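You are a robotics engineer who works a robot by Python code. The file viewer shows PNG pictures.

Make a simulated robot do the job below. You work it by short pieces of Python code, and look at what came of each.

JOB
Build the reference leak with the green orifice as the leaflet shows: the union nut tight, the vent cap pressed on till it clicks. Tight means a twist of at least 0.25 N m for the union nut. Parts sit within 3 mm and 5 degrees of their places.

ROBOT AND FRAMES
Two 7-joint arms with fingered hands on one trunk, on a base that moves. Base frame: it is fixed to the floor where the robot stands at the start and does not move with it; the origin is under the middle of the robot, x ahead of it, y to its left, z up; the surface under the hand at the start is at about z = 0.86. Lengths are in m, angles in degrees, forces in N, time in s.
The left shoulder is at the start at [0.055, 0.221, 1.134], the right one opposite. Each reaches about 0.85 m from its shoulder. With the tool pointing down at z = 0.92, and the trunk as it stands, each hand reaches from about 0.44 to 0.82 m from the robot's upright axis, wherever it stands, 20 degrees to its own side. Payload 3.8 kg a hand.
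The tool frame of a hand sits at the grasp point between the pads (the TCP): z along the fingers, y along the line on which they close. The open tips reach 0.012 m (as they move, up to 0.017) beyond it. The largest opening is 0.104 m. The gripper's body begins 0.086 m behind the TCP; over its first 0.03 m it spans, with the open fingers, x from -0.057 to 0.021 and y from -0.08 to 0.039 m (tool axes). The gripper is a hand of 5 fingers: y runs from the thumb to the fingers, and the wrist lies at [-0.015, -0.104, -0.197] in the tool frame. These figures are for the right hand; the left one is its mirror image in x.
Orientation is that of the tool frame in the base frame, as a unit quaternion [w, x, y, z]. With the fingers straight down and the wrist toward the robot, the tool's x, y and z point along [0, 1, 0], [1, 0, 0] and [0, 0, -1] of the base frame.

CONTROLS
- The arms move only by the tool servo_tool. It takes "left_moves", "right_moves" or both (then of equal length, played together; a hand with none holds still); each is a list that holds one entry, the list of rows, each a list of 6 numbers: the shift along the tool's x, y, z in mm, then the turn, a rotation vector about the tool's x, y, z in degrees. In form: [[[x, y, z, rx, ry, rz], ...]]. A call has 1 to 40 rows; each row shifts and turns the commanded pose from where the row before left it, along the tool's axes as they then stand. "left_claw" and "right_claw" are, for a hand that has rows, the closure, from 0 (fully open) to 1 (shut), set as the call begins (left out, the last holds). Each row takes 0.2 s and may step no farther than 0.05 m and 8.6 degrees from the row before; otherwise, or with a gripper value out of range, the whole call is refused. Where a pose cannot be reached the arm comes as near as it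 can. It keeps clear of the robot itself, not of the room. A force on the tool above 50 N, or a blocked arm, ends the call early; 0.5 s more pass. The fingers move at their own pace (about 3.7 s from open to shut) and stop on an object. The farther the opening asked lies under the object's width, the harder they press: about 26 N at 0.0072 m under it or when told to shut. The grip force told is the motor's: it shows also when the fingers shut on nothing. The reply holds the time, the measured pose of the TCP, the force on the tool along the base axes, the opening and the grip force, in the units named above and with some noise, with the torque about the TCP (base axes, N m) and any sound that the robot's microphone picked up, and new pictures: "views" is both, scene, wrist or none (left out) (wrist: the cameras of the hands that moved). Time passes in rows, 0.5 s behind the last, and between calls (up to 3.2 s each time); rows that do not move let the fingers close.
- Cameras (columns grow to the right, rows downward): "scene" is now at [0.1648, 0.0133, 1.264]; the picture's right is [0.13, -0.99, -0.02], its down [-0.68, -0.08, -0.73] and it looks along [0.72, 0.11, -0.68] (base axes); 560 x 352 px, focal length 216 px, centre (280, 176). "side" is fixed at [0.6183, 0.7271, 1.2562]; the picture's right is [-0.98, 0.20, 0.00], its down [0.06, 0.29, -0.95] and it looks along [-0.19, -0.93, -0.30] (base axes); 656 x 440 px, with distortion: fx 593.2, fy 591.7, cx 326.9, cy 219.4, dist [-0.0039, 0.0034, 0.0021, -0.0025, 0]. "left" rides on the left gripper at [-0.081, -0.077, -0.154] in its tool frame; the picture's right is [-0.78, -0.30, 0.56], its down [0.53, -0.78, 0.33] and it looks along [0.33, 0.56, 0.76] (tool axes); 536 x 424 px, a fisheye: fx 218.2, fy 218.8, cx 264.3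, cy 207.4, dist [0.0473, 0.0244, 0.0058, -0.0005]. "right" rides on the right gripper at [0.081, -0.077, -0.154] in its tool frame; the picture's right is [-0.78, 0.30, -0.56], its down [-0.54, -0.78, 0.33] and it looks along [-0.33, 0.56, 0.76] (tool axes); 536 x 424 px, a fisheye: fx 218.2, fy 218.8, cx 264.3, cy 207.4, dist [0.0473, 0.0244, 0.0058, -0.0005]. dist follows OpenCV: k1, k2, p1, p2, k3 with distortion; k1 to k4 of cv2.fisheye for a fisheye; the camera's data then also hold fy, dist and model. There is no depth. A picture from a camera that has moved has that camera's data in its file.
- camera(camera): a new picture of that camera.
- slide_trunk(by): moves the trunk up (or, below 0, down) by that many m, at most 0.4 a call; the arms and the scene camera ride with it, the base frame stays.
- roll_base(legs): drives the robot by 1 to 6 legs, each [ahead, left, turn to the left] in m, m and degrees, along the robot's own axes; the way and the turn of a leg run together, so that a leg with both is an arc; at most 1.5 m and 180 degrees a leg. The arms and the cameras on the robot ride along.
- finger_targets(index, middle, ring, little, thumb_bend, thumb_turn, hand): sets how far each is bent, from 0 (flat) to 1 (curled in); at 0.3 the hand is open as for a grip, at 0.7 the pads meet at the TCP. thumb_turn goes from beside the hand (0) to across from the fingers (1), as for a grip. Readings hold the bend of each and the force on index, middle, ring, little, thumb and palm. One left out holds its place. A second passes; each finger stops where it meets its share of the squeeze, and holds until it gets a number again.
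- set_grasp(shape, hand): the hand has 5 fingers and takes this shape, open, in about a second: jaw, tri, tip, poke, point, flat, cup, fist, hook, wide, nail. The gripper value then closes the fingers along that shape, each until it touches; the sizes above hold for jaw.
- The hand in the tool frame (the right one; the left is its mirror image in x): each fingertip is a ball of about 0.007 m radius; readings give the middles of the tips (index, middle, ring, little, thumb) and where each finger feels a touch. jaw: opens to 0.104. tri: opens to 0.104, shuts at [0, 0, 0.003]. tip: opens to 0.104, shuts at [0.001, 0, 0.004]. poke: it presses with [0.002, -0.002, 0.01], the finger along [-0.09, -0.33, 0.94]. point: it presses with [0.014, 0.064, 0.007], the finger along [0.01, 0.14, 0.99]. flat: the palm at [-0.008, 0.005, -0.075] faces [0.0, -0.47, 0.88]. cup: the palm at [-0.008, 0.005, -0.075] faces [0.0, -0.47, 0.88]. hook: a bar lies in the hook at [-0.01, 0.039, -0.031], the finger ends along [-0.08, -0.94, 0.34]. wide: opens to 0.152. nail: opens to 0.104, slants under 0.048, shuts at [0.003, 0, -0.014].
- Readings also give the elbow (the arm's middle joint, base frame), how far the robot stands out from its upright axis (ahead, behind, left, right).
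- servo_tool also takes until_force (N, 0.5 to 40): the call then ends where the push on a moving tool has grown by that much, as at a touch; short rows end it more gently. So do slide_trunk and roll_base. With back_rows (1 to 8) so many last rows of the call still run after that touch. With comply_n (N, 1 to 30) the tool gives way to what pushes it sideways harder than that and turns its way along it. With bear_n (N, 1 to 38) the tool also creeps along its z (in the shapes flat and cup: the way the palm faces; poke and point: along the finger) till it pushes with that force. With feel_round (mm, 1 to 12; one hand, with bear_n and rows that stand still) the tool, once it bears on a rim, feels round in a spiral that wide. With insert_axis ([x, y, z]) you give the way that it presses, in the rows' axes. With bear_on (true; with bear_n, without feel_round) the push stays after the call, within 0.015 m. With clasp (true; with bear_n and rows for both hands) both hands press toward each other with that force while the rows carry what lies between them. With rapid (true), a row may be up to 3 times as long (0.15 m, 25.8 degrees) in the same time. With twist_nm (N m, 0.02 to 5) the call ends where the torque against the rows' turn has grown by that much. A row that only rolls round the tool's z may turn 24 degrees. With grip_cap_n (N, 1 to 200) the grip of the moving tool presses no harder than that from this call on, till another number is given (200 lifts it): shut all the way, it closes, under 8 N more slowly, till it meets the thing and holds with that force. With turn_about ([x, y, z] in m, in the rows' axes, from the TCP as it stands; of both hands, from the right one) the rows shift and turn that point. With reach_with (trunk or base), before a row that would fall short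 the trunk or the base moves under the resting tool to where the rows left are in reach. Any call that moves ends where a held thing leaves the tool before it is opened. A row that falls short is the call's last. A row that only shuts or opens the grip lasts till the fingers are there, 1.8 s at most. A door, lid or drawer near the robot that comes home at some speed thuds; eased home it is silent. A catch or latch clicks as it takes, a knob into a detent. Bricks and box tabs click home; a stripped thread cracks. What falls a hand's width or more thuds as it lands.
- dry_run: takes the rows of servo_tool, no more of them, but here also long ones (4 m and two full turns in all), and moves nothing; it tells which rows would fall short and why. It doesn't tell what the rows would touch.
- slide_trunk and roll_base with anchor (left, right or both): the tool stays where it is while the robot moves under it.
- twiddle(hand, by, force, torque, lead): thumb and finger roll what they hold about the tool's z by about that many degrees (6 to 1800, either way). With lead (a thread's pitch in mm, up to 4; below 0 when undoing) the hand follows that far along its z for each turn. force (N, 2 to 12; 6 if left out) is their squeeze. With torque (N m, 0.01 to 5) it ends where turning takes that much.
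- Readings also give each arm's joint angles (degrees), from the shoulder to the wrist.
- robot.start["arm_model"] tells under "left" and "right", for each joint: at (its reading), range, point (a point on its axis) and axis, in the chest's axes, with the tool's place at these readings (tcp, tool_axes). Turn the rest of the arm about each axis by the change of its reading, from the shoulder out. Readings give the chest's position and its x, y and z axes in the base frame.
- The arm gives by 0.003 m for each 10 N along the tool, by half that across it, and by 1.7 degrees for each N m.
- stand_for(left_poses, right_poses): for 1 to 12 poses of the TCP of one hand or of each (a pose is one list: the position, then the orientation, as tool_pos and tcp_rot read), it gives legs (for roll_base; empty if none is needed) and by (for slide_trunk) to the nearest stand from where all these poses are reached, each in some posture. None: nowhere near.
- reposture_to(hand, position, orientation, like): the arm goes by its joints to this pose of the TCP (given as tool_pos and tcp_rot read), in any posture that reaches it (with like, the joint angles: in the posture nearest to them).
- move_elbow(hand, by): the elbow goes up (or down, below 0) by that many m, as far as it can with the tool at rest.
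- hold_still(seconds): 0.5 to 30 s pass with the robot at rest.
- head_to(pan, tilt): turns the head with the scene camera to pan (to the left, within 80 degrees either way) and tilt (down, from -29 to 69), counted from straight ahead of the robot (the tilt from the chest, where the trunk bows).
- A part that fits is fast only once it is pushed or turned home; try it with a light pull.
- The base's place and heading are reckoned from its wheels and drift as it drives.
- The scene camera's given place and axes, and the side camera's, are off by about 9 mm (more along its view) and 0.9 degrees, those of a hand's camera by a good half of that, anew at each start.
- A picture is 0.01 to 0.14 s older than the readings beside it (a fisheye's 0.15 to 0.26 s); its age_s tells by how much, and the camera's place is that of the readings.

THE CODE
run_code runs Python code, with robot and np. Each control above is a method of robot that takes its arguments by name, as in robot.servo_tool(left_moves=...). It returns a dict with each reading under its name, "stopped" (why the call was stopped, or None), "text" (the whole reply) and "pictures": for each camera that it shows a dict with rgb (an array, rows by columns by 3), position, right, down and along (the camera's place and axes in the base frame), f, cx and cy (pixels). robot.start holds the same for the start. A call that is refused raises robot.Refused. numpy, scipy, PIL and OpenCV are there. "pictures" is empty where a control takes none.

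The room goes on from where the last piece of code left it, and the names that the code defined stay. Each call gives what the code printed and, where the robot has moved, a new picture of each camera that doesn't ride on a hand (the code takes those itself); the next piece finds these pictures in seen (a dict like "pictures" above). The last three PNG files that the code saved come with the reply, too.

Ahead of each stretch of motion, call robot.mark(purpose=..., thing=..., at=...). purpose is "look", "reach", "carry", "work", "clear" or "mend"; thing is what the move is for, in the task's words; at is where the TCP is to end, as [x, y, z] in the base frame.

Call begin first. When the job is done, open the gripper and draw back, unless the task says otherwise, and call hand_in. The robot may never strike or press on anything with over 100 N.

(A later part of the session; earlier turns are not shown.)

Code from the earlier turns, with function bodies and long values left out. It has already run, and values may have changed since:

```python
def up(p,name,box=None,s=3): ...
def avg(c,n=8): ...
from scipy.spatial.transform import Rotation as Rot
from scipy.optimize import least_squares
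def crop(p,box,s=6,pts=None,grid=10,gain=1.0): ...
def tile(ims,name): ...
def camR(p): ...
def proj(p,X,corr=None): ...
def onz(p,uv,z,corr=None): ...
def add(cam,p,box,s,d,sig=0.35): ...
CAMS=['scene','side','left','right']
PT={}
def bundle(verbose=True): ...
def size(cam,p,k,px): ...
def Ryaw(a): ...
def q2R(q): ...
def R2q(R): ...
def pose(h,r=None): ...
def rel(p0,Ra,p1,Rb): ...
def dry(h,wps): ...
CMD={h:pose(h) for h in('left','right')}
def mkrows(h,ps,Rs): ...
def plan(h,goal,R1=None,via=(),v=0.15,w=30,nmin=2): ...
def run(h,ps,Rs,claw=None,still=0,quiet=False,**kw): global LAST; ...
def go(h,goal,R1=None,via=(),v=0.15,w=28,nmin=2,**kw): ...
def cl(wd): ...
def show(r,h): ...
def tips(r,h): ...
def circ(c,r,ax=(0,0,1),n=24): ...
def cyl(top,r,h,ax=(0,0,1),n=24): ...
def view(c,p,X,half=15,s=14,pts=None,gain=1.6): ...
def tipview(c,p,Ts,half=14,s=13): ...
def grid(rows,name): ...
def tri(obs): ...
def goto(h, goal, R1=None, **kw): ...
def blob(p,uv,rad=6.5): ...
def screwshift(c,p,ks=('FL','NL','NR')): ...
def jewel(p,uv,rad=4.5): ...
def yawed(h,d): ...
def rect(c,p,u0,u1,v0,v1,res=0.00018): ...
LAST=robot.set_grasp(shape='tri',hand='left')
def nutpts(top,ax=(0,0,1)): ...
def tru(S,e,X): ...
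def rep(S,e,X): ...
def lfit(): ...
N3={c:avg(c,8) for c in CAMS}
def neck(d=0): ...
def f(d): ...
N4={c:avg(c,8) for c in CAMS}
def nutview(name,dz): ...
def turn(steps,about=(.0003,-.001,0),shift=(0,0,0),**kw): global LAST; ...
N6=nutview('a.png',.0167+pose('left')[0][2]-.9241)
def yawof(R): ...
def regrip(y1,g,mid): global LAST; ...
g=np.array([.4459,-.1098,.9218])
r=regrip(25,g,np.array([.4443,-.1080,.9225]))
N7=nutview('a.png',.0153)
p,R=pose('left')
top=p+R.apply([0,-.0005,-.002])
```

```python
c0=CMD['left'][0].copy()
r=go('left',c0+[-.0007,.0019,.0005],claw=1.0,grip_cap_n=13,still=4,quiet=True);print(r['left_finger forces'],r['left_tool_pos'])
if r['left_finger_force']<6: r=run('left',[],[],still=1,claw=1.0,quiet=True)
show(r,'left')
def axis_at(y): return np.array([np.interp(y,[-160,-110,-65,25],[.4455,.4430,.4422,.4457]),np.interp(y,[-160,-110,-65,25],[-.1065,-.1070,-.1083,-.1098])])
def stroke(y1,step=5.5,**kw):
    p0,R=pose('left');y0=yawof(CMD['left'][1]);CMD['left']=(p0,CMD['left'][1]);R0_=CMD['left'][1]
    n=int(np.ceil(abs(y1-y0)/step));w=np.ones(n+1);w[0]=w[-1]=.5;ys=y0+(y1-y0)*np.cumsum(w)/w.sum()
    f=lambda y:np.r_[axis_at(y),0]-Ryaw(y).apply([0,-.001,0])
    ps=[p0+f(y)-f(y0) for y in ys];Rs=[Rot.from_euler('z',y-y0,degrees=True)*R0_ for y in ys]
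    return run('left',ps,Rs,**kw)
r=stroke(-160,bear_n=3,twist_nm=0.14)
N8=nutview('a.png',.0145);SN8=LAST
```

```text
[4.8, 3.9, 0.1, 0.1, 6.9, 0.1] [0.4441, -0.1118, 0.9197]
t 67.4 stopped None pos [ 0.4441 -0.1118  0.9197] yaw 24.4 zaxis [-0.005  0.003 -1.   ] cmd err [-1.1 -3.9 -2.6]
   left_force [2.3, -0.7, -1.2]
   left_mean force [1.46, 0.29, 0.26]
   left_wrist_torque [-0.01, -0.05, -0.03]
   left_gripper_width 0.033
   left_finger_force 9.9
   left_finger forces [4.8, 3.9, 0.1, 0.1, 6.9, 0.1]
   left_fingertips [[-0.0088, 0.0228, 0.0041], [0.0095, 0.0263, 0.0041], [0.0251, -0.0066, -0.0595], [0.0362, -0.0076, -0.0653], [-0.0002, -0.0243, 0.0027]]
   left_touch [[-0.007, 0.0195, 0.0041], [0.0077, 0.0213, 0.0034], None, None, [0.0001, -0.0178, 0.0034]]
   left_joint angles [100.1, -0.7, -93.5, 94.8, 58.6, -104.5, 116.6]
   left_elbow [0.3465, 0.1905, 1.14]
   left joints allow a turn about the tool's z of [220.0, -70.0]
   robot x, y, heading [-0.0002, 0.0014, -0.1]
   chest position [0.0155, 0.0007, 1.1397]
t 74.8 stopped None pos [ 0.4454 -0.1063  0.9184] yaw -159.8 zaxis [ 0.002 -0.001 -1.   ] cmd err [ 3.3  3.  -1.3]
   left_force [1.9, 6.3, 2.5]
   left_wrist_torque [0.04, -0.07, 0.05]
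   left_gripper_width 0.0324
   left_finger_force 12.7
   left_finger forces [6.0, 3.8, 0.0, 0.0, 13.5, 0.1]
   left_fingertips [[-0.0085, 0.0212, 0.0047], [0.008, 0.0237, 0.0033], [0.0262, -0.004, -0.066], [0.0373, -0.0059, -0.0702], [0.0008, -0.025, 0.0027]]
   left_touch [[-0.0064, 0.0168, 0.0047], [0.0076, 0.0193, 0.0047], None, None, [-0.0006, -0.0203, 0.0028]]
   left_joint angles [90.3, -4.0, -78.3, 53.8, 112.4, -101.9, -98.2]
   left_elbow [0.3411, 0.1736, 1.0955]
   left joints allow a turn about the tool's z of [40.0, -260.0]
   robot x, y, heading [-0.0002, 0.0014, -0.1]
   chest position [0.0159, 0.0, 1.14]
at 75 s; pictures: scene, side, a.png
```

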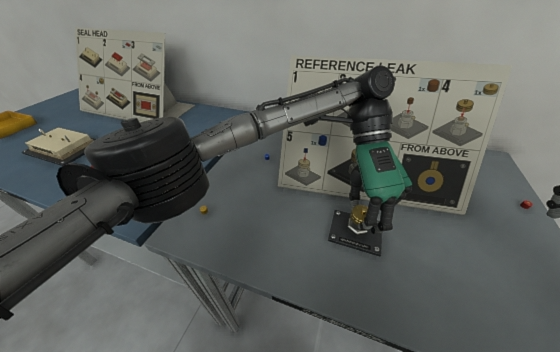

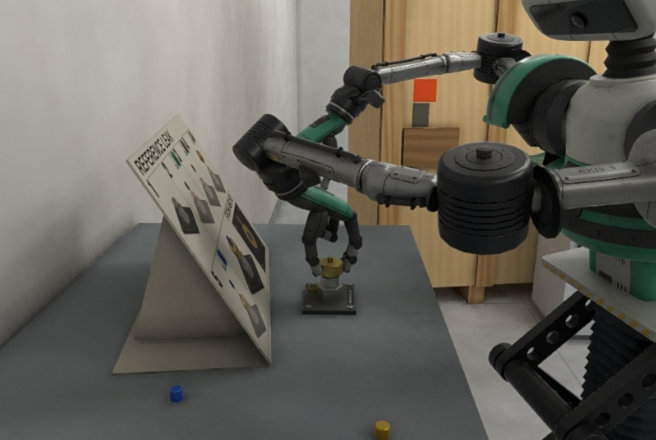

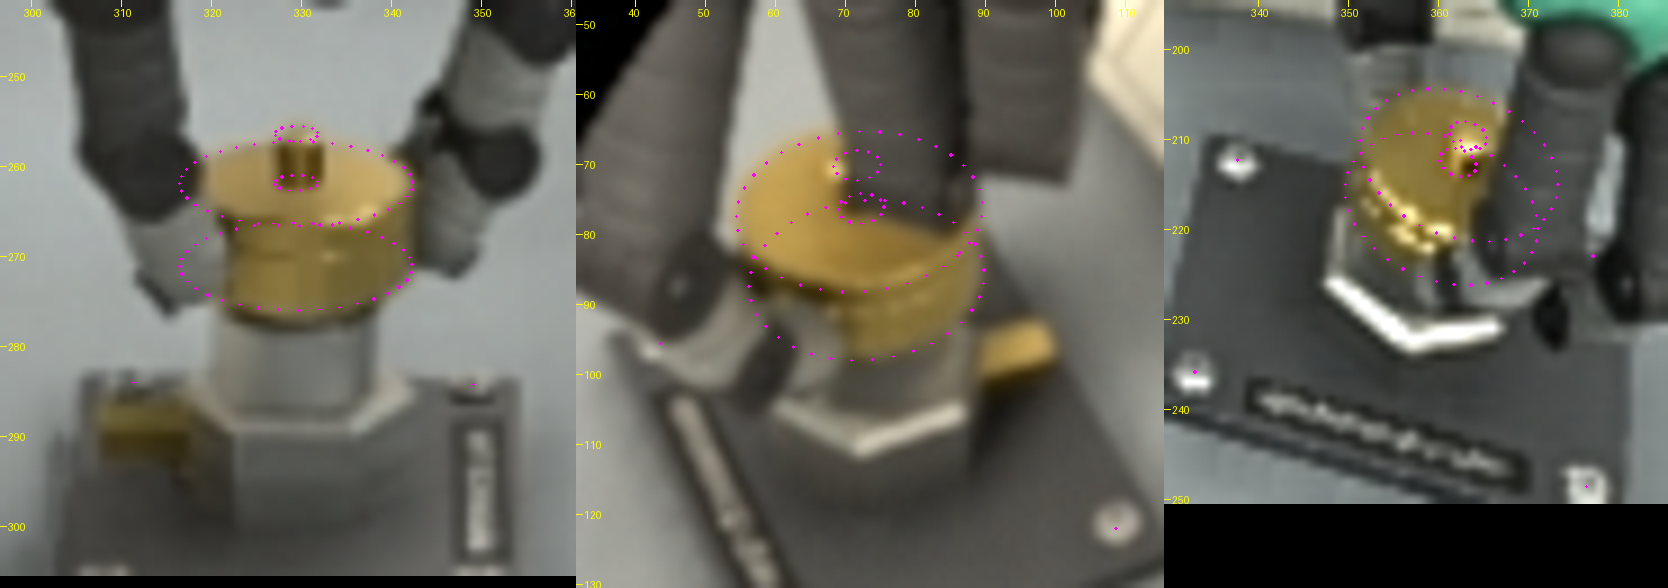

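```python
def unload():
    F=np.array(LAST['left_force']);CMD['left']=(pose('left')[0]-F*[.00025,.00025,.00033],CMD['left'][1])
unload()
g=np.array([.4447,-.1096,.9203])
r=regrip(25,g,np.array([.4443,-.1080,.9200]))
N9={c:avg(c,4) for c in['left','side']}
p,R=pose('left');top=p+R.apply([0,-.0005,-.001+p[2]-.9241+.0024])
view('left',N9['left'],top,55,7,np.r_[nutpts(top),tips(r,'left')[[0,1,4]]],gain=1.8).save('b.png')
r=run('left',[],[],still=3,claw=1.0,grip_cap_n=14)
r=stroke(-160,bear_n=3,twist_nm=0.14)
N10=nutview('a.png',.0135);SN10=LAST
```

```text
t 81.8 stopped None pos [ 0.4428 -0.1103  0.9219] yaw 24.4 zaxis [-0.007  0.004 -1.   ] cmd err [-1.9 -0.7  1.6]
   left_force [-0.2, -0.4, 1.5]
   left_wrist_torque [0.03, 0.02, 0.03]
   left_gripper_width 0.0535
   left_finger_force 0.1
   left_finger forces [0.0, 0.1, 0.0, 0.0, 0.0, 0.0]
   left_fingertips [[-0.0094, 0.0339, 0.0042], [0.0086, 0.0338, 0.0035], [0.0252, -0.0067, -0.0553], [0.0361, -0.0078, -0.0622], [0.0006, -0.0356, 0.0029]]
   left_joint angles [100.0, -0.6, -93.0, 95.4, 58.7, -105.2, 116.8]
   left_elbow [0.3436, 0.1904, 1.1361]
   left joints allow a turn about the tool's z of [220.0, -70.0]
   robot x, y, heading [-0.0002, 0.0014, -0.1]
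   chest position [0.0157, 0.0003, 1.1388]
t 84.2 stopped None pos [ 0.4429 -0.1101  0.9214] yaw 24.5 zaxis [-0.008  0.003 -1.   ] cmd err [-1.8 -0.5  1.1]
   left_force [2.2, 1.2, -0.2]
   left_mean force [1.12, 0.25, 0.27]
   left_wrist_torque [-0.05, 0.0, -0.02]
   left_gripper_width 0.0339
   left_finger_force 10.0
   left_finger forces [5.4, 5.2, 0.1, 0.1, 8.3, 0.0]
   left_fingertips [[-0.0087, 0.0272, 0.0037], [0.0087, 0.0259, 0.0047], [0.0252, -0.0076, -0.0633], [0.0361, -0.0066, -0.0687], [-0.0002, -0.0212, 0.0032]]
   left_touch [[-0.006, 0.0227, 0.0035], [0.0066, 0.0213, 0.0043], None, None, [0.0001, -0.0163, 0.0027]]
   left_joint angles [99.9, -0.5, -93.1, 95.4, 58.6, -105.2, 116.8]
   left_elbow [0.3436, 0.1904, 1.1361]
   left joints allow a turn about the tool's z of [220.0, -70.0]
   robot x, y, heading [-0.0002, 0.0014, -0.1]
   chest position [0.0158, 0.0004, 1.1389]
t 92.9 stopped None pos [ 0.4448 -0.1034  0.9188] yaw -160.2 zaxis [ 0.003  0.008 -1.   ] cmd err [ 3.9  4.2 -2.6]
   left_force [6.9, 7.9, 4.8]
   left_wrist_torque [0.01, -0.08, 0.1]
   left_gripper_width 0.0327
   left_finger_force 13.7
   left_finger forces [2.1, 5.2, 0.0, 0.0, 16.3, 0.0]
   left_fingertips [[-0.0079, 0.0207, 0.0028], [0.0096, 0.0243, 0.0025], [0.0249, -0.005, -0.0645], [0.0373, -0.0055, -0.0703], [-0.001, -0.0235, 0.0033]]
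   left_touch [[-0.0033, 0.0176, 0.003], [0.0067, 0.0199, 0.0022], None, None, [-0.0003, -0.0178, 0.0033]]
   left_joint angles [90.4, -3.8, -78.1, 54.3, 112.2, -102.3, -97.7]
   left_elbow [0.3409, 0.1749, 1.1004]
   left joints allow a turn about the tool's z of [40.0, -260.0]
   robot x, y, heading [-0.0002, 0.0014, -0.1]
   chest position [0.0154, 0.0013, 1.1401]
at 93 s; pictures: scene, side, b.png, a.png
```

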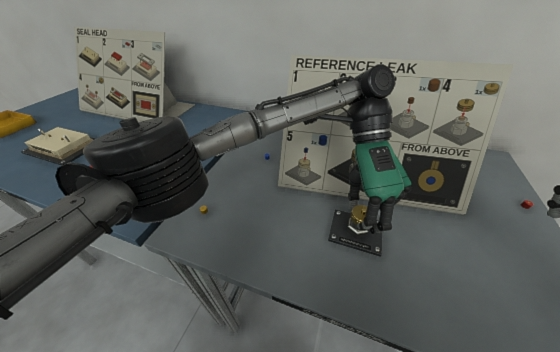

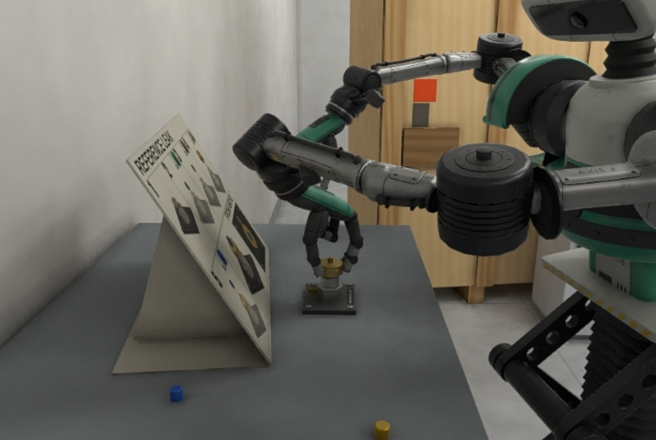

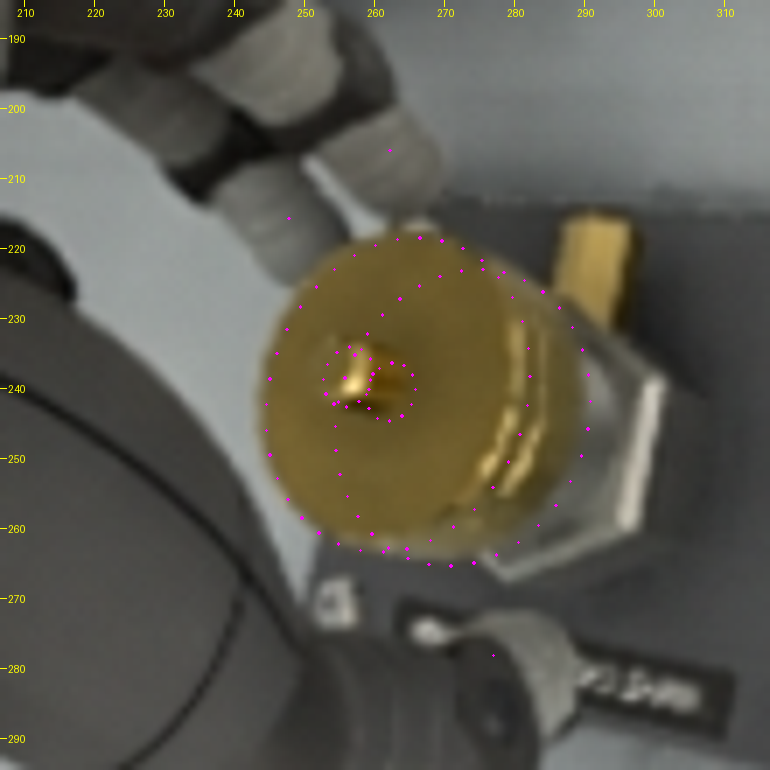

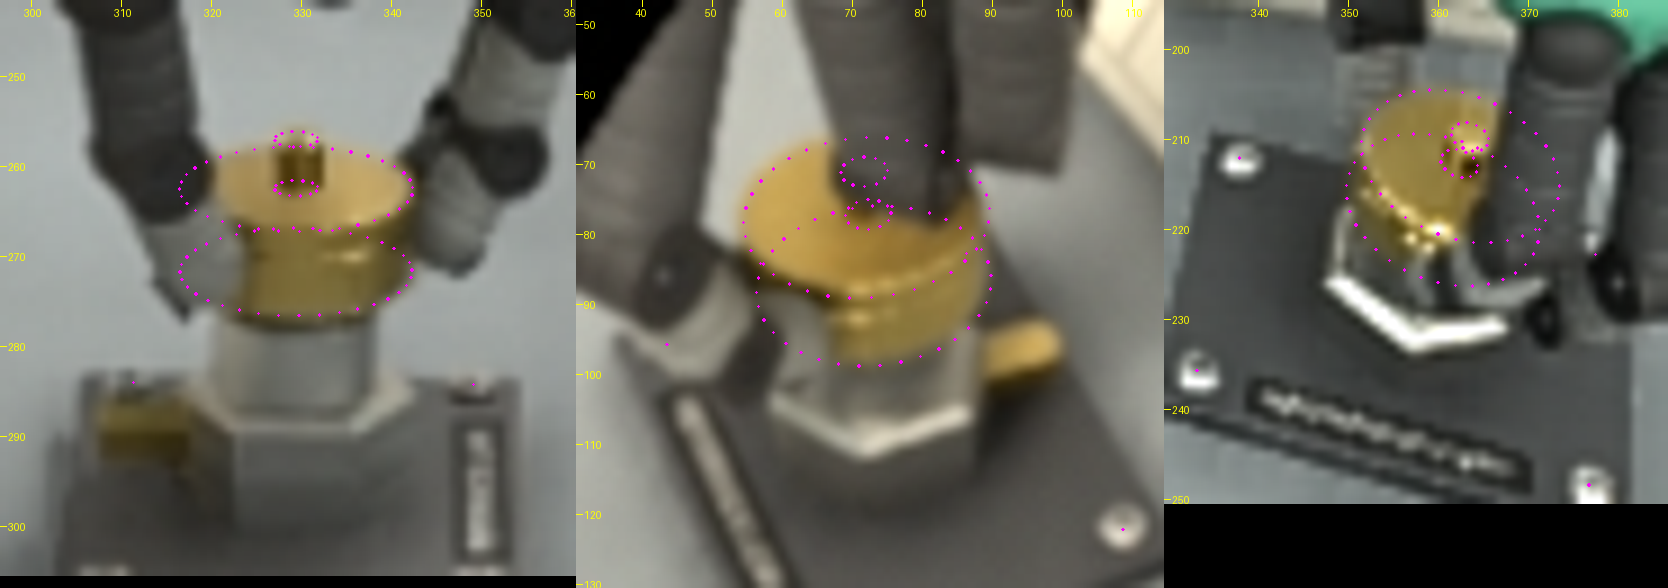

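```python
print(robot.dry_run(left_moves=[[[0,0,0,0,0,5]]*6])['text'][:300])
c0=CMD['left'][0].copy()
r=go('left',c0+[.0018,.0020,.0003],claw=1.0,grip_cap_n=24,still=2)
```

```text
every row is in reach
left fingertips at the last pose, as now bent (base frame): [[0.42, -0.096, 0.915], [0.414, -0.112, 0.915], [0.44, -0.133, 0.983], [0.439, -0.145, 0.989], [0.462, -0.111, 0.915]]
t 93.8 stopped None pos [ 0.4444 -0.1009  0.9204] yaw -160.2 zaxis [ 0.     0.007 -1.   ] cmd err [-2.2  0.5  1.3]
   left_force [6.2, 7.2, 2.3]
   left_mean force [6.5, 6.83, 2.29]
   left_wrist_torque [0.03, 0.01, 0.05]
   left_gripper_width 0.0295
   left_finger_force 23.6
   left_finger forces [4.9, 10.5, 0.0, 0.1, 23.6, 0.0]
   left_fingertips [[-0.009, 0.0212, 0.004], [0.009, 0.0242, 0.0047], [0.0249, -0.005, -0.0645], [0.0373, -0.0055, -0.0703], [0.0005, -0.022, 0.0028]]
   left_touch [[-0.0048, 0.0178, 0.0044], [0.0077, 0.0215, 0.0044], None, None, [0.001, -0.0167, 0.0023]]
   left_joint angles [92.1, -3.4, -81.5, 54.0, 115.5, -101.0, -98.8]
   left_elbow [0.3458, 0.1772, 1.1059]
   left joints allow a turn about the tool's z of [40.0, -260.0]
   robot x, y, heading [-0.0002, 0.0014, -0.1]
   chest position [0.0151, 0.0012, 1.141]
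at 94 s; pictures: scene, side
```

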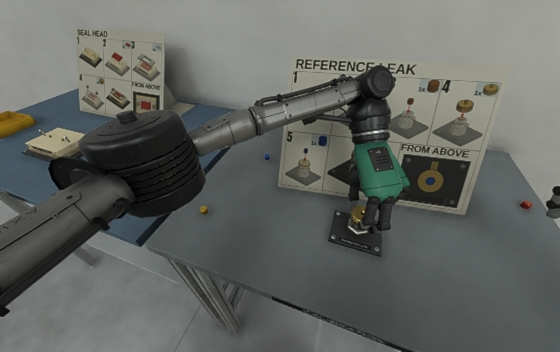

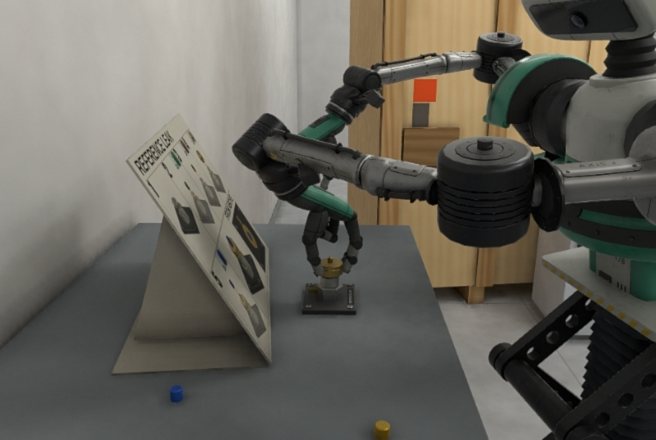

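```python
r=turn([1.5]+[2.5]*10+[1.5],about=(0,.0005,0),shift=(-1.0,-1.8,0),bear_n=3,twist_nm=0.25)
N11=nutview('a.png',.0133);SN11=LAST
def toprow(A):
    a=A['side']['f32'];b=a[252:282,333:337,2].mean(1);return np.round(b).astype(int)
for A in(N4,N6,N7,N8,N10,N11):print(toprow(A))
```

```text
t 96.6 stopped None pos [ 0.4485 -0.1024  0.92  ] yaw 172.0 zaxis [-0.001  0.002 -1.   ] cmd err [ 1.9 -1.   0.9]
   left_force [11.6, 0.8, 4.0]
   left_wrist_torque [0.01, 0.01, 0.12]
   left_gripper_width 0.0293
   left_finger_force 24.0
   left_finger forces [4.5, 9.8, 0.1, 0.1, 25.6, 0.0]
   left_fingertips [[-0.0102, 0.0202, 0.0038], [0.009, 0.0242, 0.0047], [0.0249, -0.005, -0.0645], [0.0373, -0.0055, -0.0703], [0.0005, -0.022, 0.0028]]
   left_touch [[-0.0044, 0.0175, 0.0046], [0.0078, 0.0207, 0.0041], None, None, [0.0012, -0.0177, 0.0016]]
   left_joint angles [94.4, -16.3, -84.0, 36.6, 109.7, -116.2, -128.4]
   left_elbow [0.3277, 0.1102, 1.117]
   left joints allow a turn about the tool's z of [10.0, -290.0]
   robot x, y, heading [-0.0002, 0.0014, -0.1]
   chest position [0.0161, -0.0002, 1.141]
[32 66 97 96 86 61 49 46 45 43 42 39 41 48 33 28 35 39 29 29 30 30 34 38 31 36 52 62 60 61]
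[98 97 97 95 91 78 63 58 56 54 53 51 51 57 39 26 27 27 28 29 30 30 32 36 31 35 51 60 59 59]
[34 53 65 74 84 80 64 58 56 55 54 52 51 58 42 32 33 40 35 31 31 31 33 35 25 27 48 61 60 60]
[98 98 98 96 94 86 71 63 59 57 56 53 51 52 59 29 25 29 36 29 28 28 29 32 30 29 45 59 58 58]
[98 97 98 97 95 91 78 66 60 58 56 55 53 53 54 37 25 28 47 31 28 30 31 34 40 28 41 57 57 58]
[98 97 97 97 96 92 81 67 61 58 57 55 53 53 54 39 26 28 40 30 28 28 28 31 42 44 47 56 56 57]
at 97 s; pictures: scene, side, a.png
```

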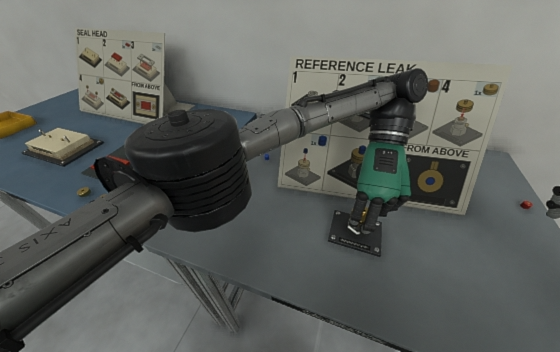

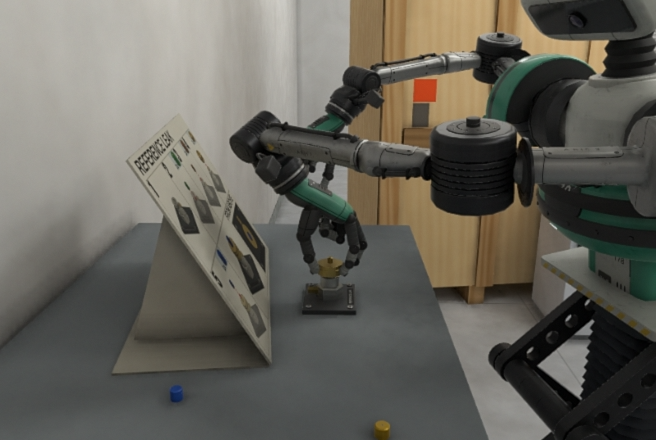

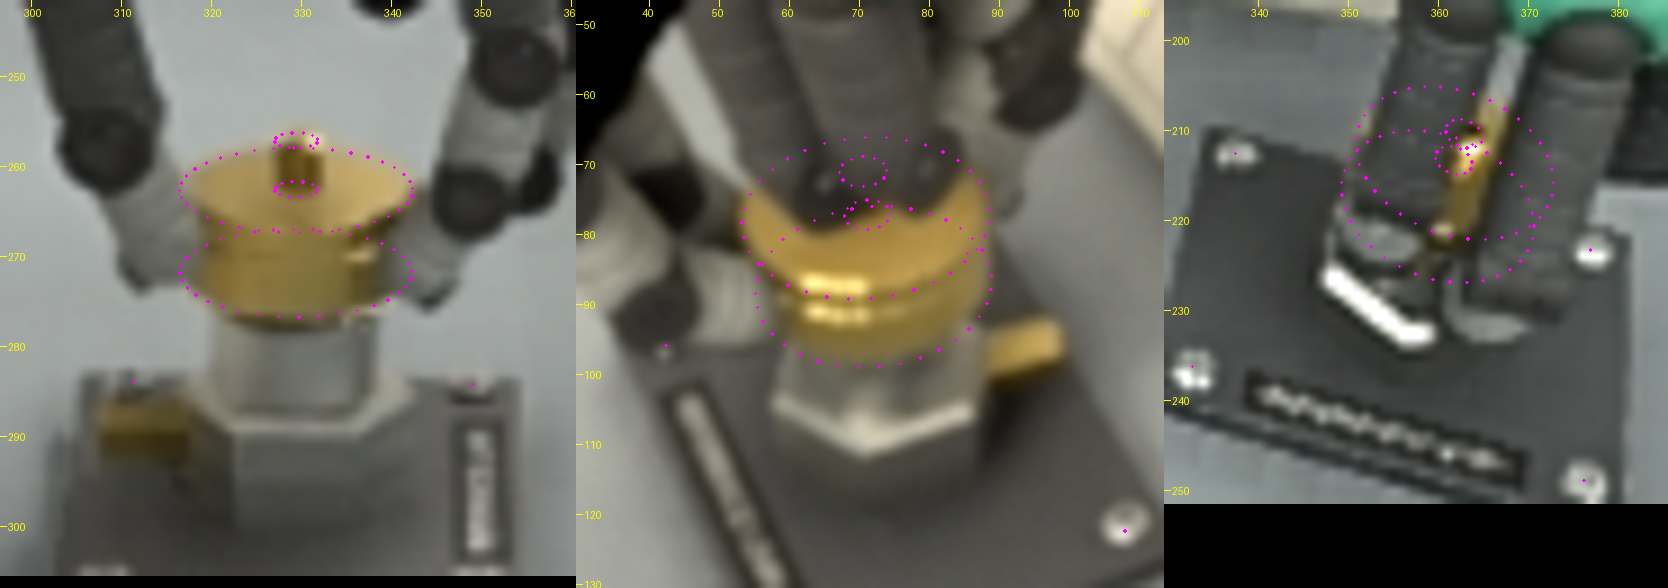

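```python
F=np.array(LAST['left_force']);CMD['left']=(pose('left')[0]-F*[.00025,.00025,.0002],CMD['left'][1])
g=np.array([.4447,-.1088,.9198])
r=regrip(12,g,np.array([.4448,-.1068,.9198]))
r=run('left',[],[],still=3,claw=1.0,grip_cap_n=18)
def nutc(r):
    t=np.array([r['left_fingertips'][i][:2] for i in(0,1,4)]);return least_squares(lambda q:np.linalg.norm(t-q[:2],axis=1)-q[2],[0,0,.024]).x
print(nutc(r))
N12={c:avg(c,4) for c in['left','side']}
p,R=pose('left');top=p+R.apply([0,0,-.001+p[2]-.9241+.003])
view('left',N12['left'],top,55,7,np.r_[nutpts(top),tips(r,'left')[[0,1,4]]],gain=1.8).save('b.png')
```

```text
t 103.9 stopped None pos [ 0.4419 -0.1099  0.9197] yaw 11.4 zaxis [-0.005  0.004 -1.   ] cmd err [-2.8 -1.1 -0.1]
   left_force [0.3, 0.5, -0.1]
   left_wrist_torque [0.0, 0.03, 0.0]
   left_gripper_width 0.0546
   left_finger_force 0.1
   left_finger forces [0.1, 0.0, 0.0, 0.0, 0.0, 0.0]
   left_fingertips [[-0.0086, 0.034, 0.0044], [0.0071, 0.0345, 0.0044], [0.0249, -0.0073, -0.056], [0.0366, -0.0078, -0.0629], [-0.0001, -0.0357, 0.003]]
   left_joint angles [102.8, 3.7, -96.0, 100.8, 58.0, -95.8, 108.3]
   left_elbow [0.3444, 0.2092, 1.1521]
   left joints allow a turn about the tool's z of [210.0, -90.0]
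   robot x, y, heading [-0.0002, 0.0014, -0.1]
   chest position [0.0139, 0.0006, 1.1433]
t 106.1 stopped None pos [ 0.4416 -0.1103  0.9192] yaw 11.3 zaxis [-0.005  0.004 -1.   ] cmd err [-3.1 -1.5 -0.6]
   left_force [0.1, -1.5, -0.1]
   left_mean force [0.12, -0.37, -0.03]
   left_wrist_torque [0.01, 0.01, -0.04]
   left_gripper_width 0.0332
   left_finger_force 17.7
   left_finger forces [7.9, 7.1, 0.0, 0.0, 15.7, 0.0]
   left_fingertips [[-0.0092, 0.0263, 0.0039], [0.0096, 0.028, 0.0039], [0.0238, -0.0073, -0.0637], [0.0358, -0.0062, -0.068], [0.0003, -0.021, 0.0029]]
   left_touch [[-0.0059, 0.0218, 0.0036], [0.0071, 0.0232, 0.0047], None, None, [-0.0009, -0.0156, 0.0029]]
   left_joint angles [102.7, 3.7, -96.0, 100.9, 57.9, -95.7, 108.3]
   left_elbow [0.3472, 0.2117, 1.1509]
   left joints allow a turn about the tool's z of [210.0, -90.0]
   robot x, y, heading [-0.0002, 0.0014, -0.1]
   chest position [0.014, 0.0002, 1.1433]
[0.00229296 0.00400429 0.02508359]
at 106 s; pictures: scene, side, b.png
```

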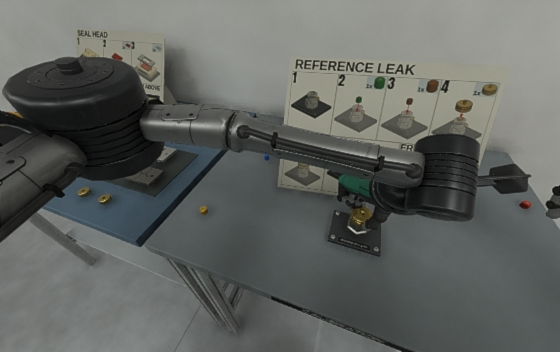

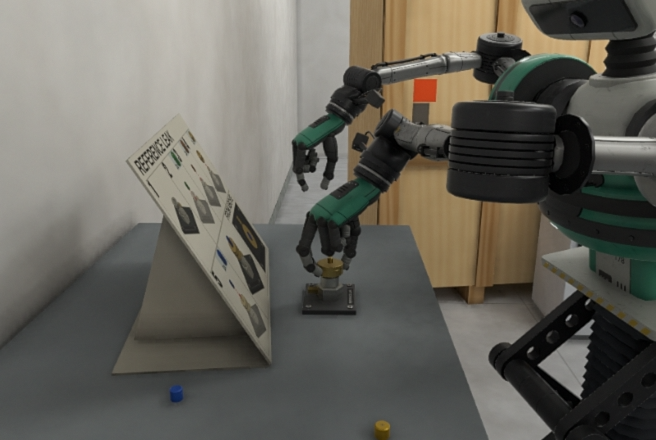

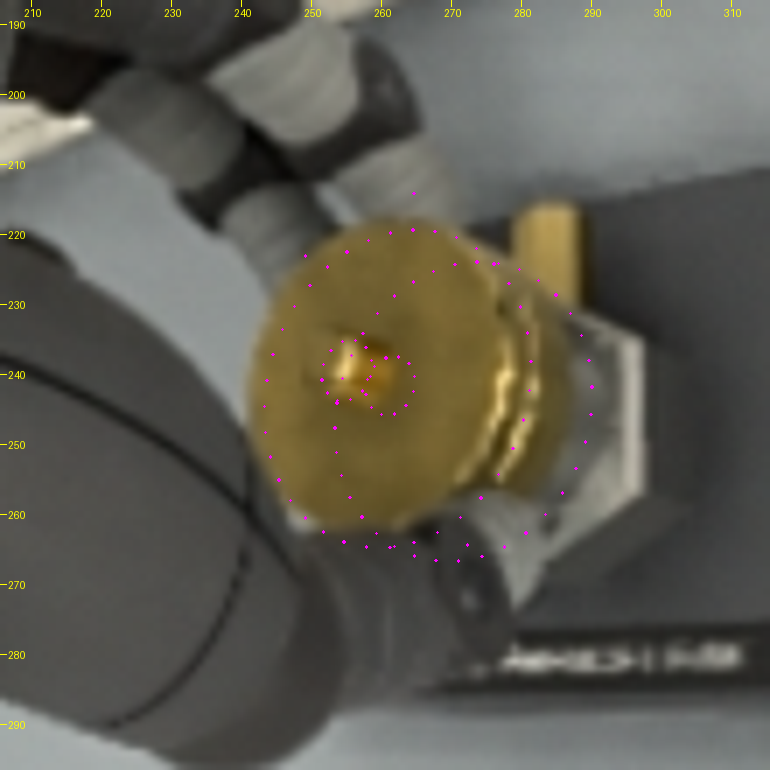

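```python
def axis_at(y): return np.array([np.interp(y,[-160,-110,-65,12],[.4463,.4435,.4425,.4447]),np.interp(y,[-160,-110,-65,12],[-.1045,-.1058,-.1075,-.1081])])
def stroke(y1,c,step=5.5,**kw):
    p0,R=pose('left');y0=yawof(CMD['left'][1]);CMD['left']=(p0,CMD['left'][1]);R0_=CMD['left'][1]
    n=int(np.ceil(abs(y1-y0)/step));w=np.ones(n+1);w[0]=w[-1]=.5;ys=y0+(y1-y0)*np.cumsum(w)/w.sum()
    f=lambda y:np.r_[axis_at(y),0]-Ryaw(y).apply([c[0],c[1],0])
    ps=[p0+f(y)-f(y0) for y in ys];Rs=[Rot.from_euler('z',y-y0,degrees=True)*R0_ for y in ys]
    return run('left',ps,Rs,**kw)
r=stroke(-155,(.0013,.003),step=4.4,bear_n=3,twist_nm=0.18)
N13=nutview('a.png',.0128);SN13=LAST;print(toprow(N13))
```

```text
t 114.3 stopped None pos [ 0.448  -0.104   0.9172] yaw -155.1 zaxis [-0.006  0.002 -1.   ] cmd err [ 0.2 -1.5 -2. ]
   left_force [-0.1, -3.5, 3.1]
   left_wrist_torque [-0.04, 0.01, 0.05]
   left_gripper_width 0.0318
   left_finger_force 17.6
   left_finger forces [7.8, 11.1, 0.1, 0.0, 16.1, 0.1]
   left_fingertips [[-0.0089, 0.0246, 0.0044], [0.0096, 0.028, 0.0039], [0.0246, -0.0042, -0.0657], [0.0368, -0.0052, -0.0704], [0.001, -0.0201, 0.003]]
   left_touch [[-0.0067, 0.0207, 0.0043], [0.0069, 0.0231, 0.0039], None, None, [-0.0002, -0.0152, 0.0028]]
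   left_joint angles [90.5, -2.1, -79.4, 54.9, 114.1, -99.0, -95.0]
   left_elbow [0.3413, 0.1808, 1.0972]
   left joints allow a turn about the tool's z of [40.0, -260.0]
   robot x, y, heading [-0.0002, 0.0014, -0.1]
   chest position [0.0147, -0.0015, 1.1411]

[99 98 99 99 98 96 88 70 61 56 54 52 51 47 49 56 31 28 33 33 30 31 31 32 35 36 42 56 56 57]
at 114 s; pictures: scene, side, a.png
```

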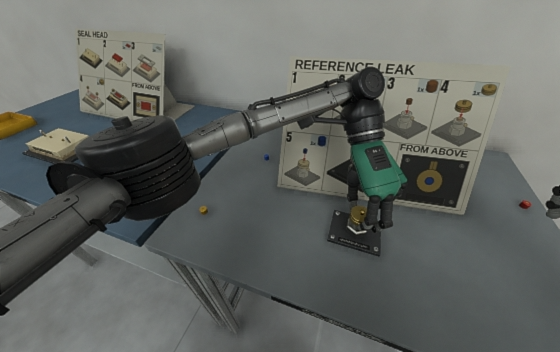

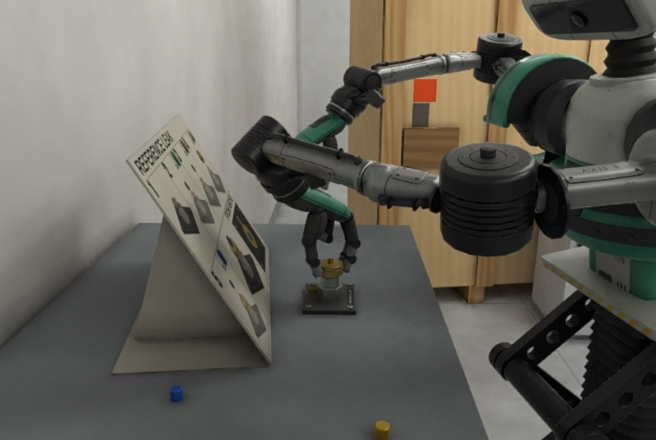

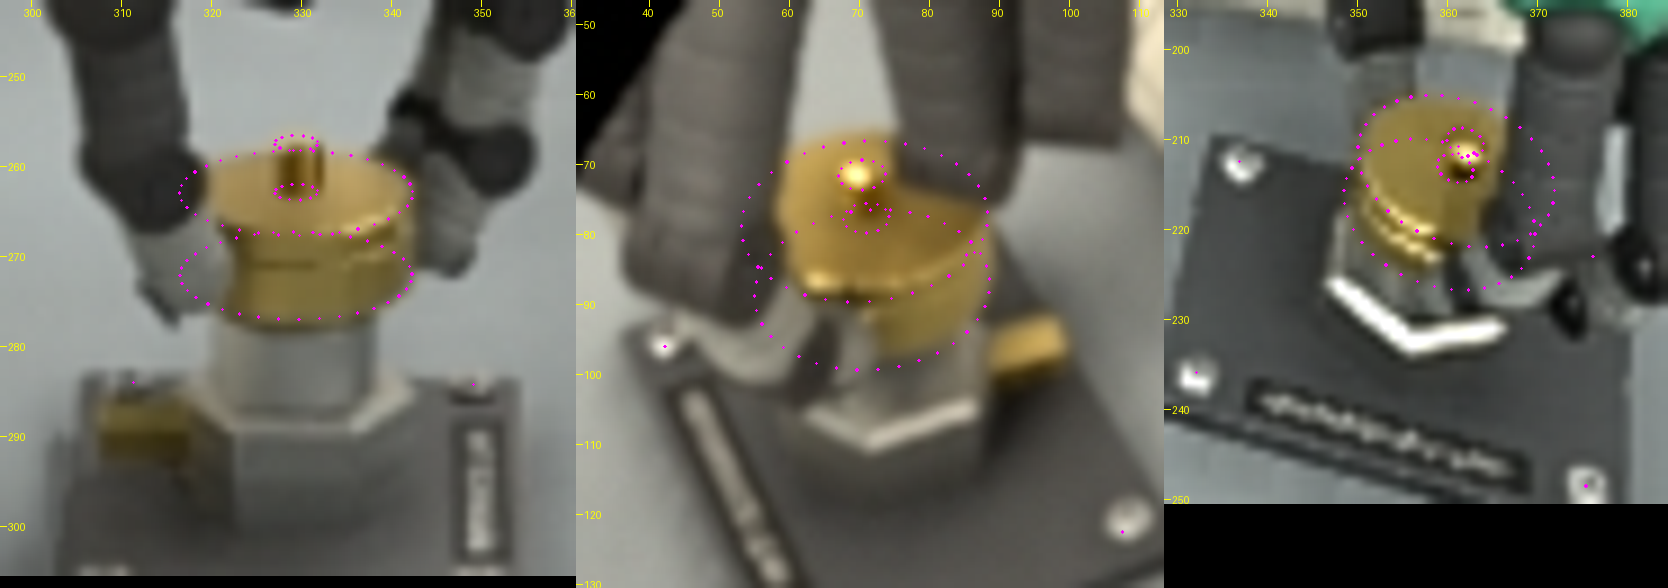

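```python
F=np.array(LAST['left_force']);CMD['left']=(pose('left')[0]-F*[.00025,.00025,.0002],CMD['left'][1])
g=np.array([.4455,-.1080,.9190])
r=regrip(12,g,np.array([.4448,-.1068,.9188]))
r=run('left',[],[],still=3,claw=1.0,grip_cap_n=18)
cc=nutc(r);print(cc)
c=(np.clip(cc[0]*.6,-.002,.002),cc[1]-.0005)
r=stroke(-155,c,step=4.4,bear_n=3,twist_nm=0.18)
N14=nutview('a.png',.0122);SN14=LAST;print(toprow(N14))
rect('left',N3['left'],.24,.62,.53,1,.00015).save('b.png')
```

```text
t 120.5 stopped None pos [ 0.4454 -0.107   0.9192] yaw 11.6 zaxis [ 0.004  0.002 -1.   ] cmd err [-0.1  1.   0.2]
   left_force [0.9, 0.5, -0.3]
   left_wrist_torque [0.02, -0.02, 0.01]
   left_gripper_width 0.0545
   left_finger_force 0.0
   left_finger forces [0.1, 0.1, 0.0, 0.0, 0.1, 0.1]
   left_fingertips [[-0.0088, 0.0337, 0.004], [0.0087, 0.0337, 0.0041], [0.0253, -0.0067, -0.054], [0.0371, -0.0084, -0.0621], [0.0001, -0.0348, 0.0027]]
   left_joint angles [95.6, 4.6, -90.7, 101.1, 50.7, -100.7, 104.7]
   left_elbow [0.3476, 0.2139, 1.1194]
   left joints allow a turn about the tool's z of [210.0, -90.0]
   robot x, y, heading [-0.0002, 0.0014, -0.1]
   chest position [0.0143, 0.0004, 1.1421]
t 122.4 stopped None pos [ 0.4462 -0.1082  0.9195] yaw 11.6 zaxis [ 0.007  0.002 -1.   ] cmd err [ 0.7 -0.2  0.5]
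   left_force [-0.6, 0.0, 0.2]
   left_mean force [-0.22, -0.12, 0.18]
   left_wrist_torque [0.03, -0.02, -0.01]
   left_gripper_width 0.0306
   left_finger_force 18.5
   left_finger forces [8.2, 8.0, 0.0, 0.0, 16.8, 0.1]
   left_fingertips [[-0.0082, 0.0218, 0.0043], [0.0098, 0.022, 0.0042], [0.0253, -0.007, -0.062], [0.0363, -0.0087, -0.0686], [-0.0009, -0.0252, 0.0022]]
   left_touch [[-0.0074, 0.0182, 0.0037], [0.0071, 0.0174, 0.0046], None, None, [0.0004, -0.0199, 0.0032]]
   left_joint angles [95.6, 4.6, -90.6, 101.0, 50.7, -100.7, 104.7]
   left_elbow [0.3476, 0.2139, 1.1194]
   left joints allow a turn about the tool's z of [210.0, -90.0]
   robot x, y, heading [-0.0002, 0.0014, -0.1]
   chest position [0.0142, 0.0002, 1.1421]
[ 0.00105255 -0.00082982  0.02444828]
t 130.6 stopped None pos [ 0.4444 -0.1072  0.9176] yaw -154.7 zaxis [ 0.005 -0.003 -1.   ] cmd err [-0.2 -2.8 -1.9]
   left_force [2.4, -9.3, 2.4]
   left_wrist_torque [-0.12, 0.04, 0.03]
   left_gripper_width 0.0306
   left_finger_force 18.3
   left_finger forces [7.6, 10.5, 0.0, 0.0, 16.2, 0.0]
   left_fingertips [[-0.0091, 0.0209, 0.0043], [0.01, 0.0224, 0.004], [0.0252, -0.0041, -0.0661], [0.0368, -0.0047, -0.0702], [0.0012, -0.0254, 0.0027]]
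   left_touch [[-0.0071, 0.0166, 0.0047], [0.0081, 0.018, 0.0033], None, None, [0.0012, -0.0201, 0.0025]]
   left_joint angles [88.5, -1.5, -76.6, 57.5, 110.9, -99.0, -93.0]
   left_elbow [0.3418, 0.1846, 1.0901]
   left joints allow a turn about the tool's z of [50.0, -260.0]
   robot x, y, heading [-0.0002, 0.0014, -0.1]
   chest position [0.0157, -0.0007, 1.1412]

[98 98 98 98 98 97 90 76 63 57 54 53 52 49 49 65 50 28 29 34 32 30 30 31 34 36 40 53 55 56]
at 131 s; pictures: scene, side, a.png, b.png
```

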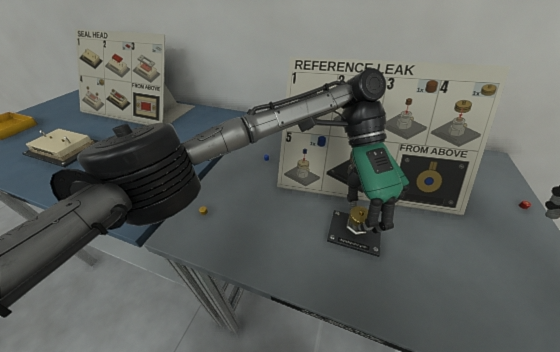

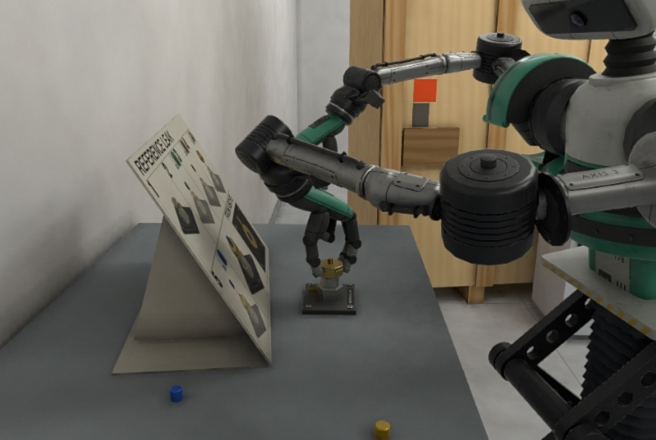

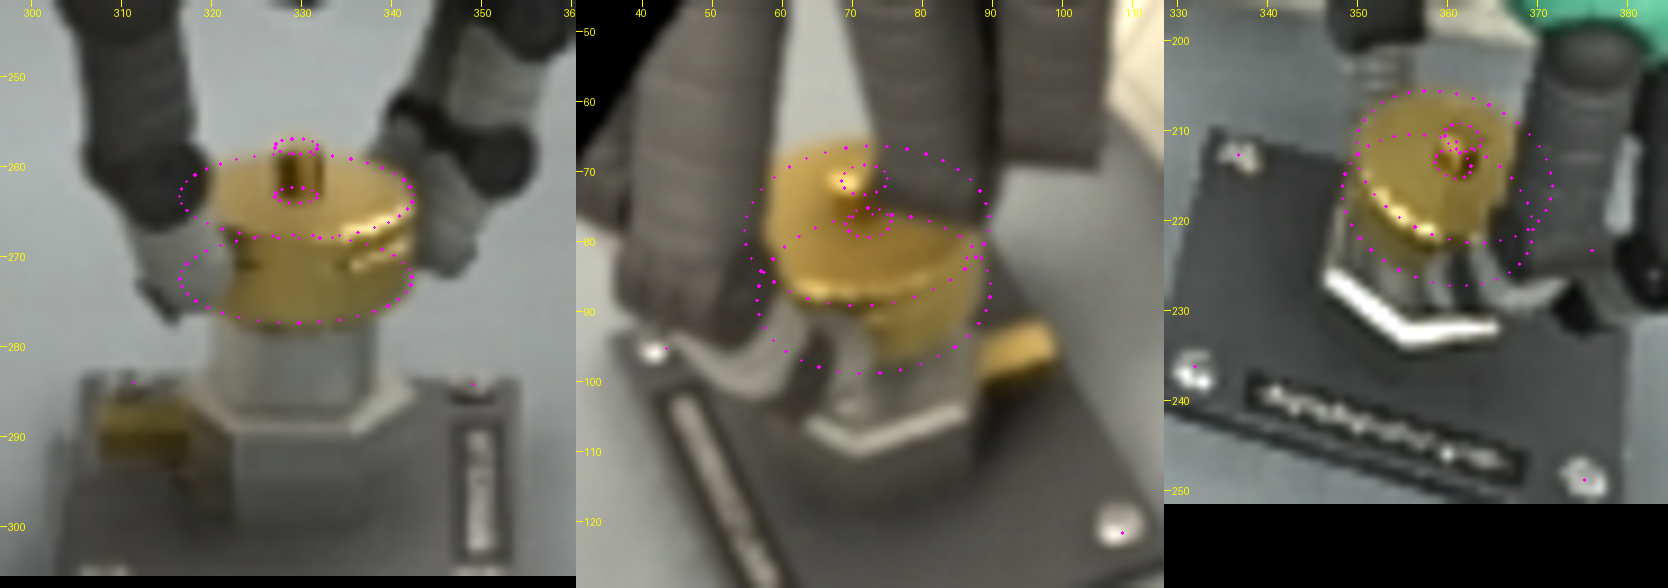

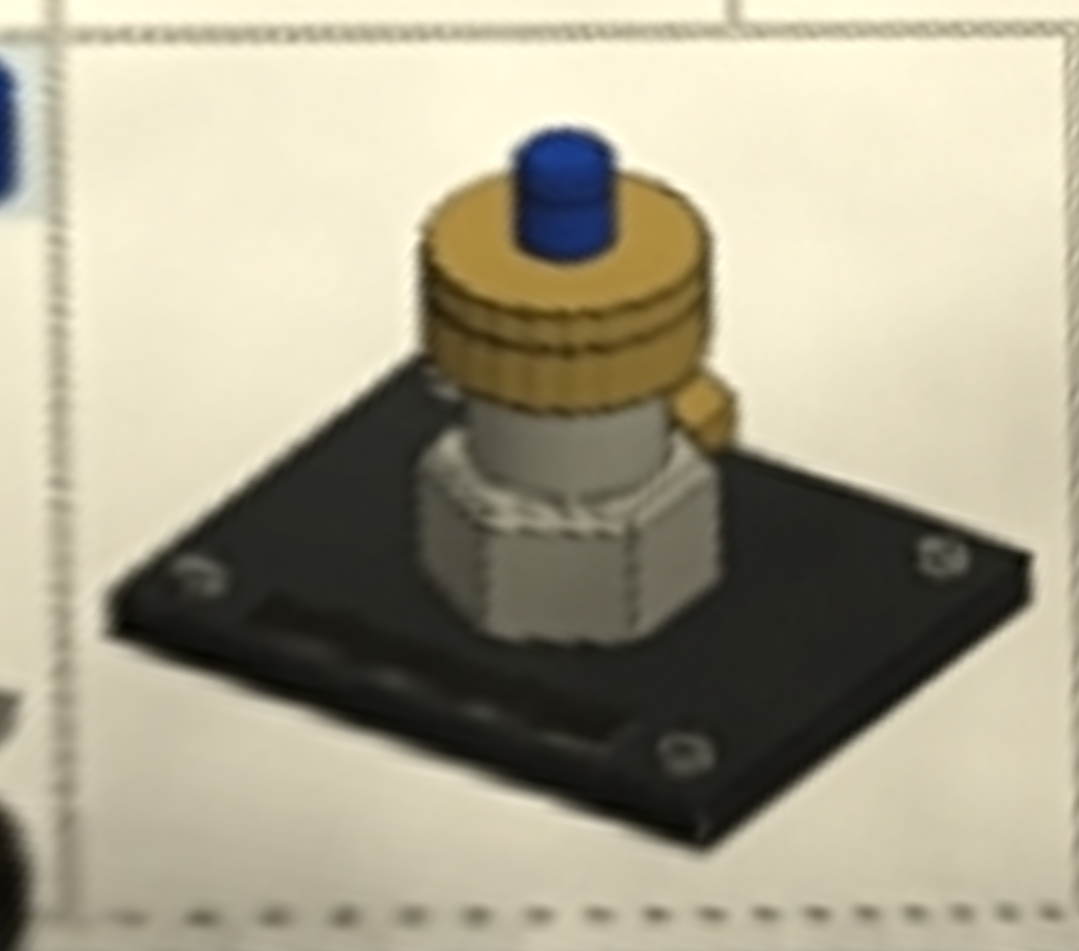

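```python
F=np.array(LAST['left_force']);CMD['left']=(pose('left')[0]-F*[.00025,.00025,.0002],CMD['left'][1])
g=np.array([.4452,-.1088,.9186])
r=regrip(24,g,np.array([.4448,-.1070,.9184]))
r=run('left',[],[],still=3,claw=1.0,grip_cap_n=20)
cc=nutc(r);print(cc)
c=(np.clip(cc[0]*.6,-.002,.002),cc[1]-.0005)
def axis_at(y): return np.array([np.interp(y,[-160,-110,-65,12],[.4465,.4437,.4427,.4447]),np.interp(y,[-160,-110,-65,12],[-.1060,-.1066,-.1077,-.1081])])
r=stroke(-152,c,step=4.55,bear_n=3,twist_nm=0.18)
N15=nutview('a.png',.0115);SN15=LAST;print(toprow(N15))
```

```text
t 137.4 stopped None pos [ 0.447  -0.107   0.9176] yaw 23.6 zaxis [-0.003  0.007 -1.   ] cmd err [ 1.8  1.8 -1. ]
   left_force [0.2, 0.2, -0.4]
   left_wrist_torque [-0.01, 0.04, -0.01]
   left_gripper_width 0.0539
   left_finger_force 0.0
   left_finger forces [0.1, 0.1, 0.0, 0.0, 0.0, 0.0]
   left_fingertips [[-0.0094, 0.0337, 0.0039], [0.009, 0.034, 0.004], [0.0244, -0.0073, -0.0562], [0.0357, -0.0086, -0.0619], [0.0006, -0.035, 0.0026]]
   left_joint angles [93.3, 0.3, -88.9, 95.7, 51.0, -108.4, 112.6]
   left_elbow [0.3454, 0.1935, 1.111]
   left joints allow a turn about the tool's z of [220.0, -70.0]
   robot x, y, heading [-0.0002, 0.0014, -0.1]
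   chest position [0.0154, 0.0008, 1.1423]
t 139.4 stopped None pos [ 0.447  -0.1073  0.9177] yaw 23.6 zaxis [-0.003  0.007 -1.   ] cmd err [ 1.8  1.5 -0.9]
   left_force [0.9, 1.3, 0.2]
   left_mean force [0.64, 0.07, 0.12]
   left_wrist_torque [0.01, 0.0, 0.04]
   left_gripper_width 0.0326
   left_finger_force 14.2
   left_finger forces [5.6, 7.0, 0.0, 0.0, 11.8, 0.0]
   left_fingertips [[-0.0091, 0.023, 0.003], [0.0097, 0.0228, 0.0041], [0.0241, -0.0071, -0.0624], [0.0356, -0.0068, -0.0689], [0.0006, -0.0252, 0.003]]
   left_touch [[-0.0078, 0.018, 0.0036], [0.0085, 0.0183, 0.0029], None, None, [0.0004, -0.0198, 0.0028]]
   left_joint angles [93.3, 0.2, -88.9, 95.7, 51.0, -108.4, 112.6]
   left_elbow [0.3454, 0.1935, 1.111]
   left joints allow a turn about the tool's z of [220.0, -70.0]
   robot x, y, heading [-0.0002, 0.0014, -0.1]
   chest position [0.0156, 0.0008, 1.1423]
[ 0.0000539  -0.00023386  0.02497211]
t 147.8 stopped None pos [ 0.4456 -0.1081  0.9162] yaw -151.8 zaxis [-0.003  0.002 -1.   ] cmd err [-1.4 -2.2 -1.5]
   left_force [1.5, -2.3, 3.6]
   left_wrist_torque [-0.01, 0.03, 0.09]
   left_gripper_width 0.0296
   left_finger_force 19.8
   left_finger forces [8.8, 9.9, 0.1, 0.0, 19.1, 0.0]
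   left_fingertips [[-0.0088, 0.0223, 0.0048], [0.0096, 0.0222, 0.0046], [0.0249, -0.0042, -0.066], [0.0372, -0.0055, -0.0704], [-0.0008, -0.0234, 0.0034]]
   left_touch [[-0.0065, 0.0186, 0.0041], [0.0089, 0.0177, 0.0041], None, None, [-0.0001, -0.0198, 0.003]]
   left_joint angles [87.7, -1.4, -75.6, 57.5, 110.0, -98.1, -90.5]
   left_elbow [0.3405, 0.1816, 1.0881]
   left joints allow a turn about the tool's z of [50.0, -250.0]
   robot x, y, heading [-0.0002, 0.0014, -0.1]
   chest position [0.0153, 0.0004, 1.1424]

[99 99 99 99 99 97 88 67 56 54 50 48 46 44 41 43 55 32 27 41 53 31 28 31 33 37 43 51 54 56]
at 148 s; pictures: scene, side, a.png
```

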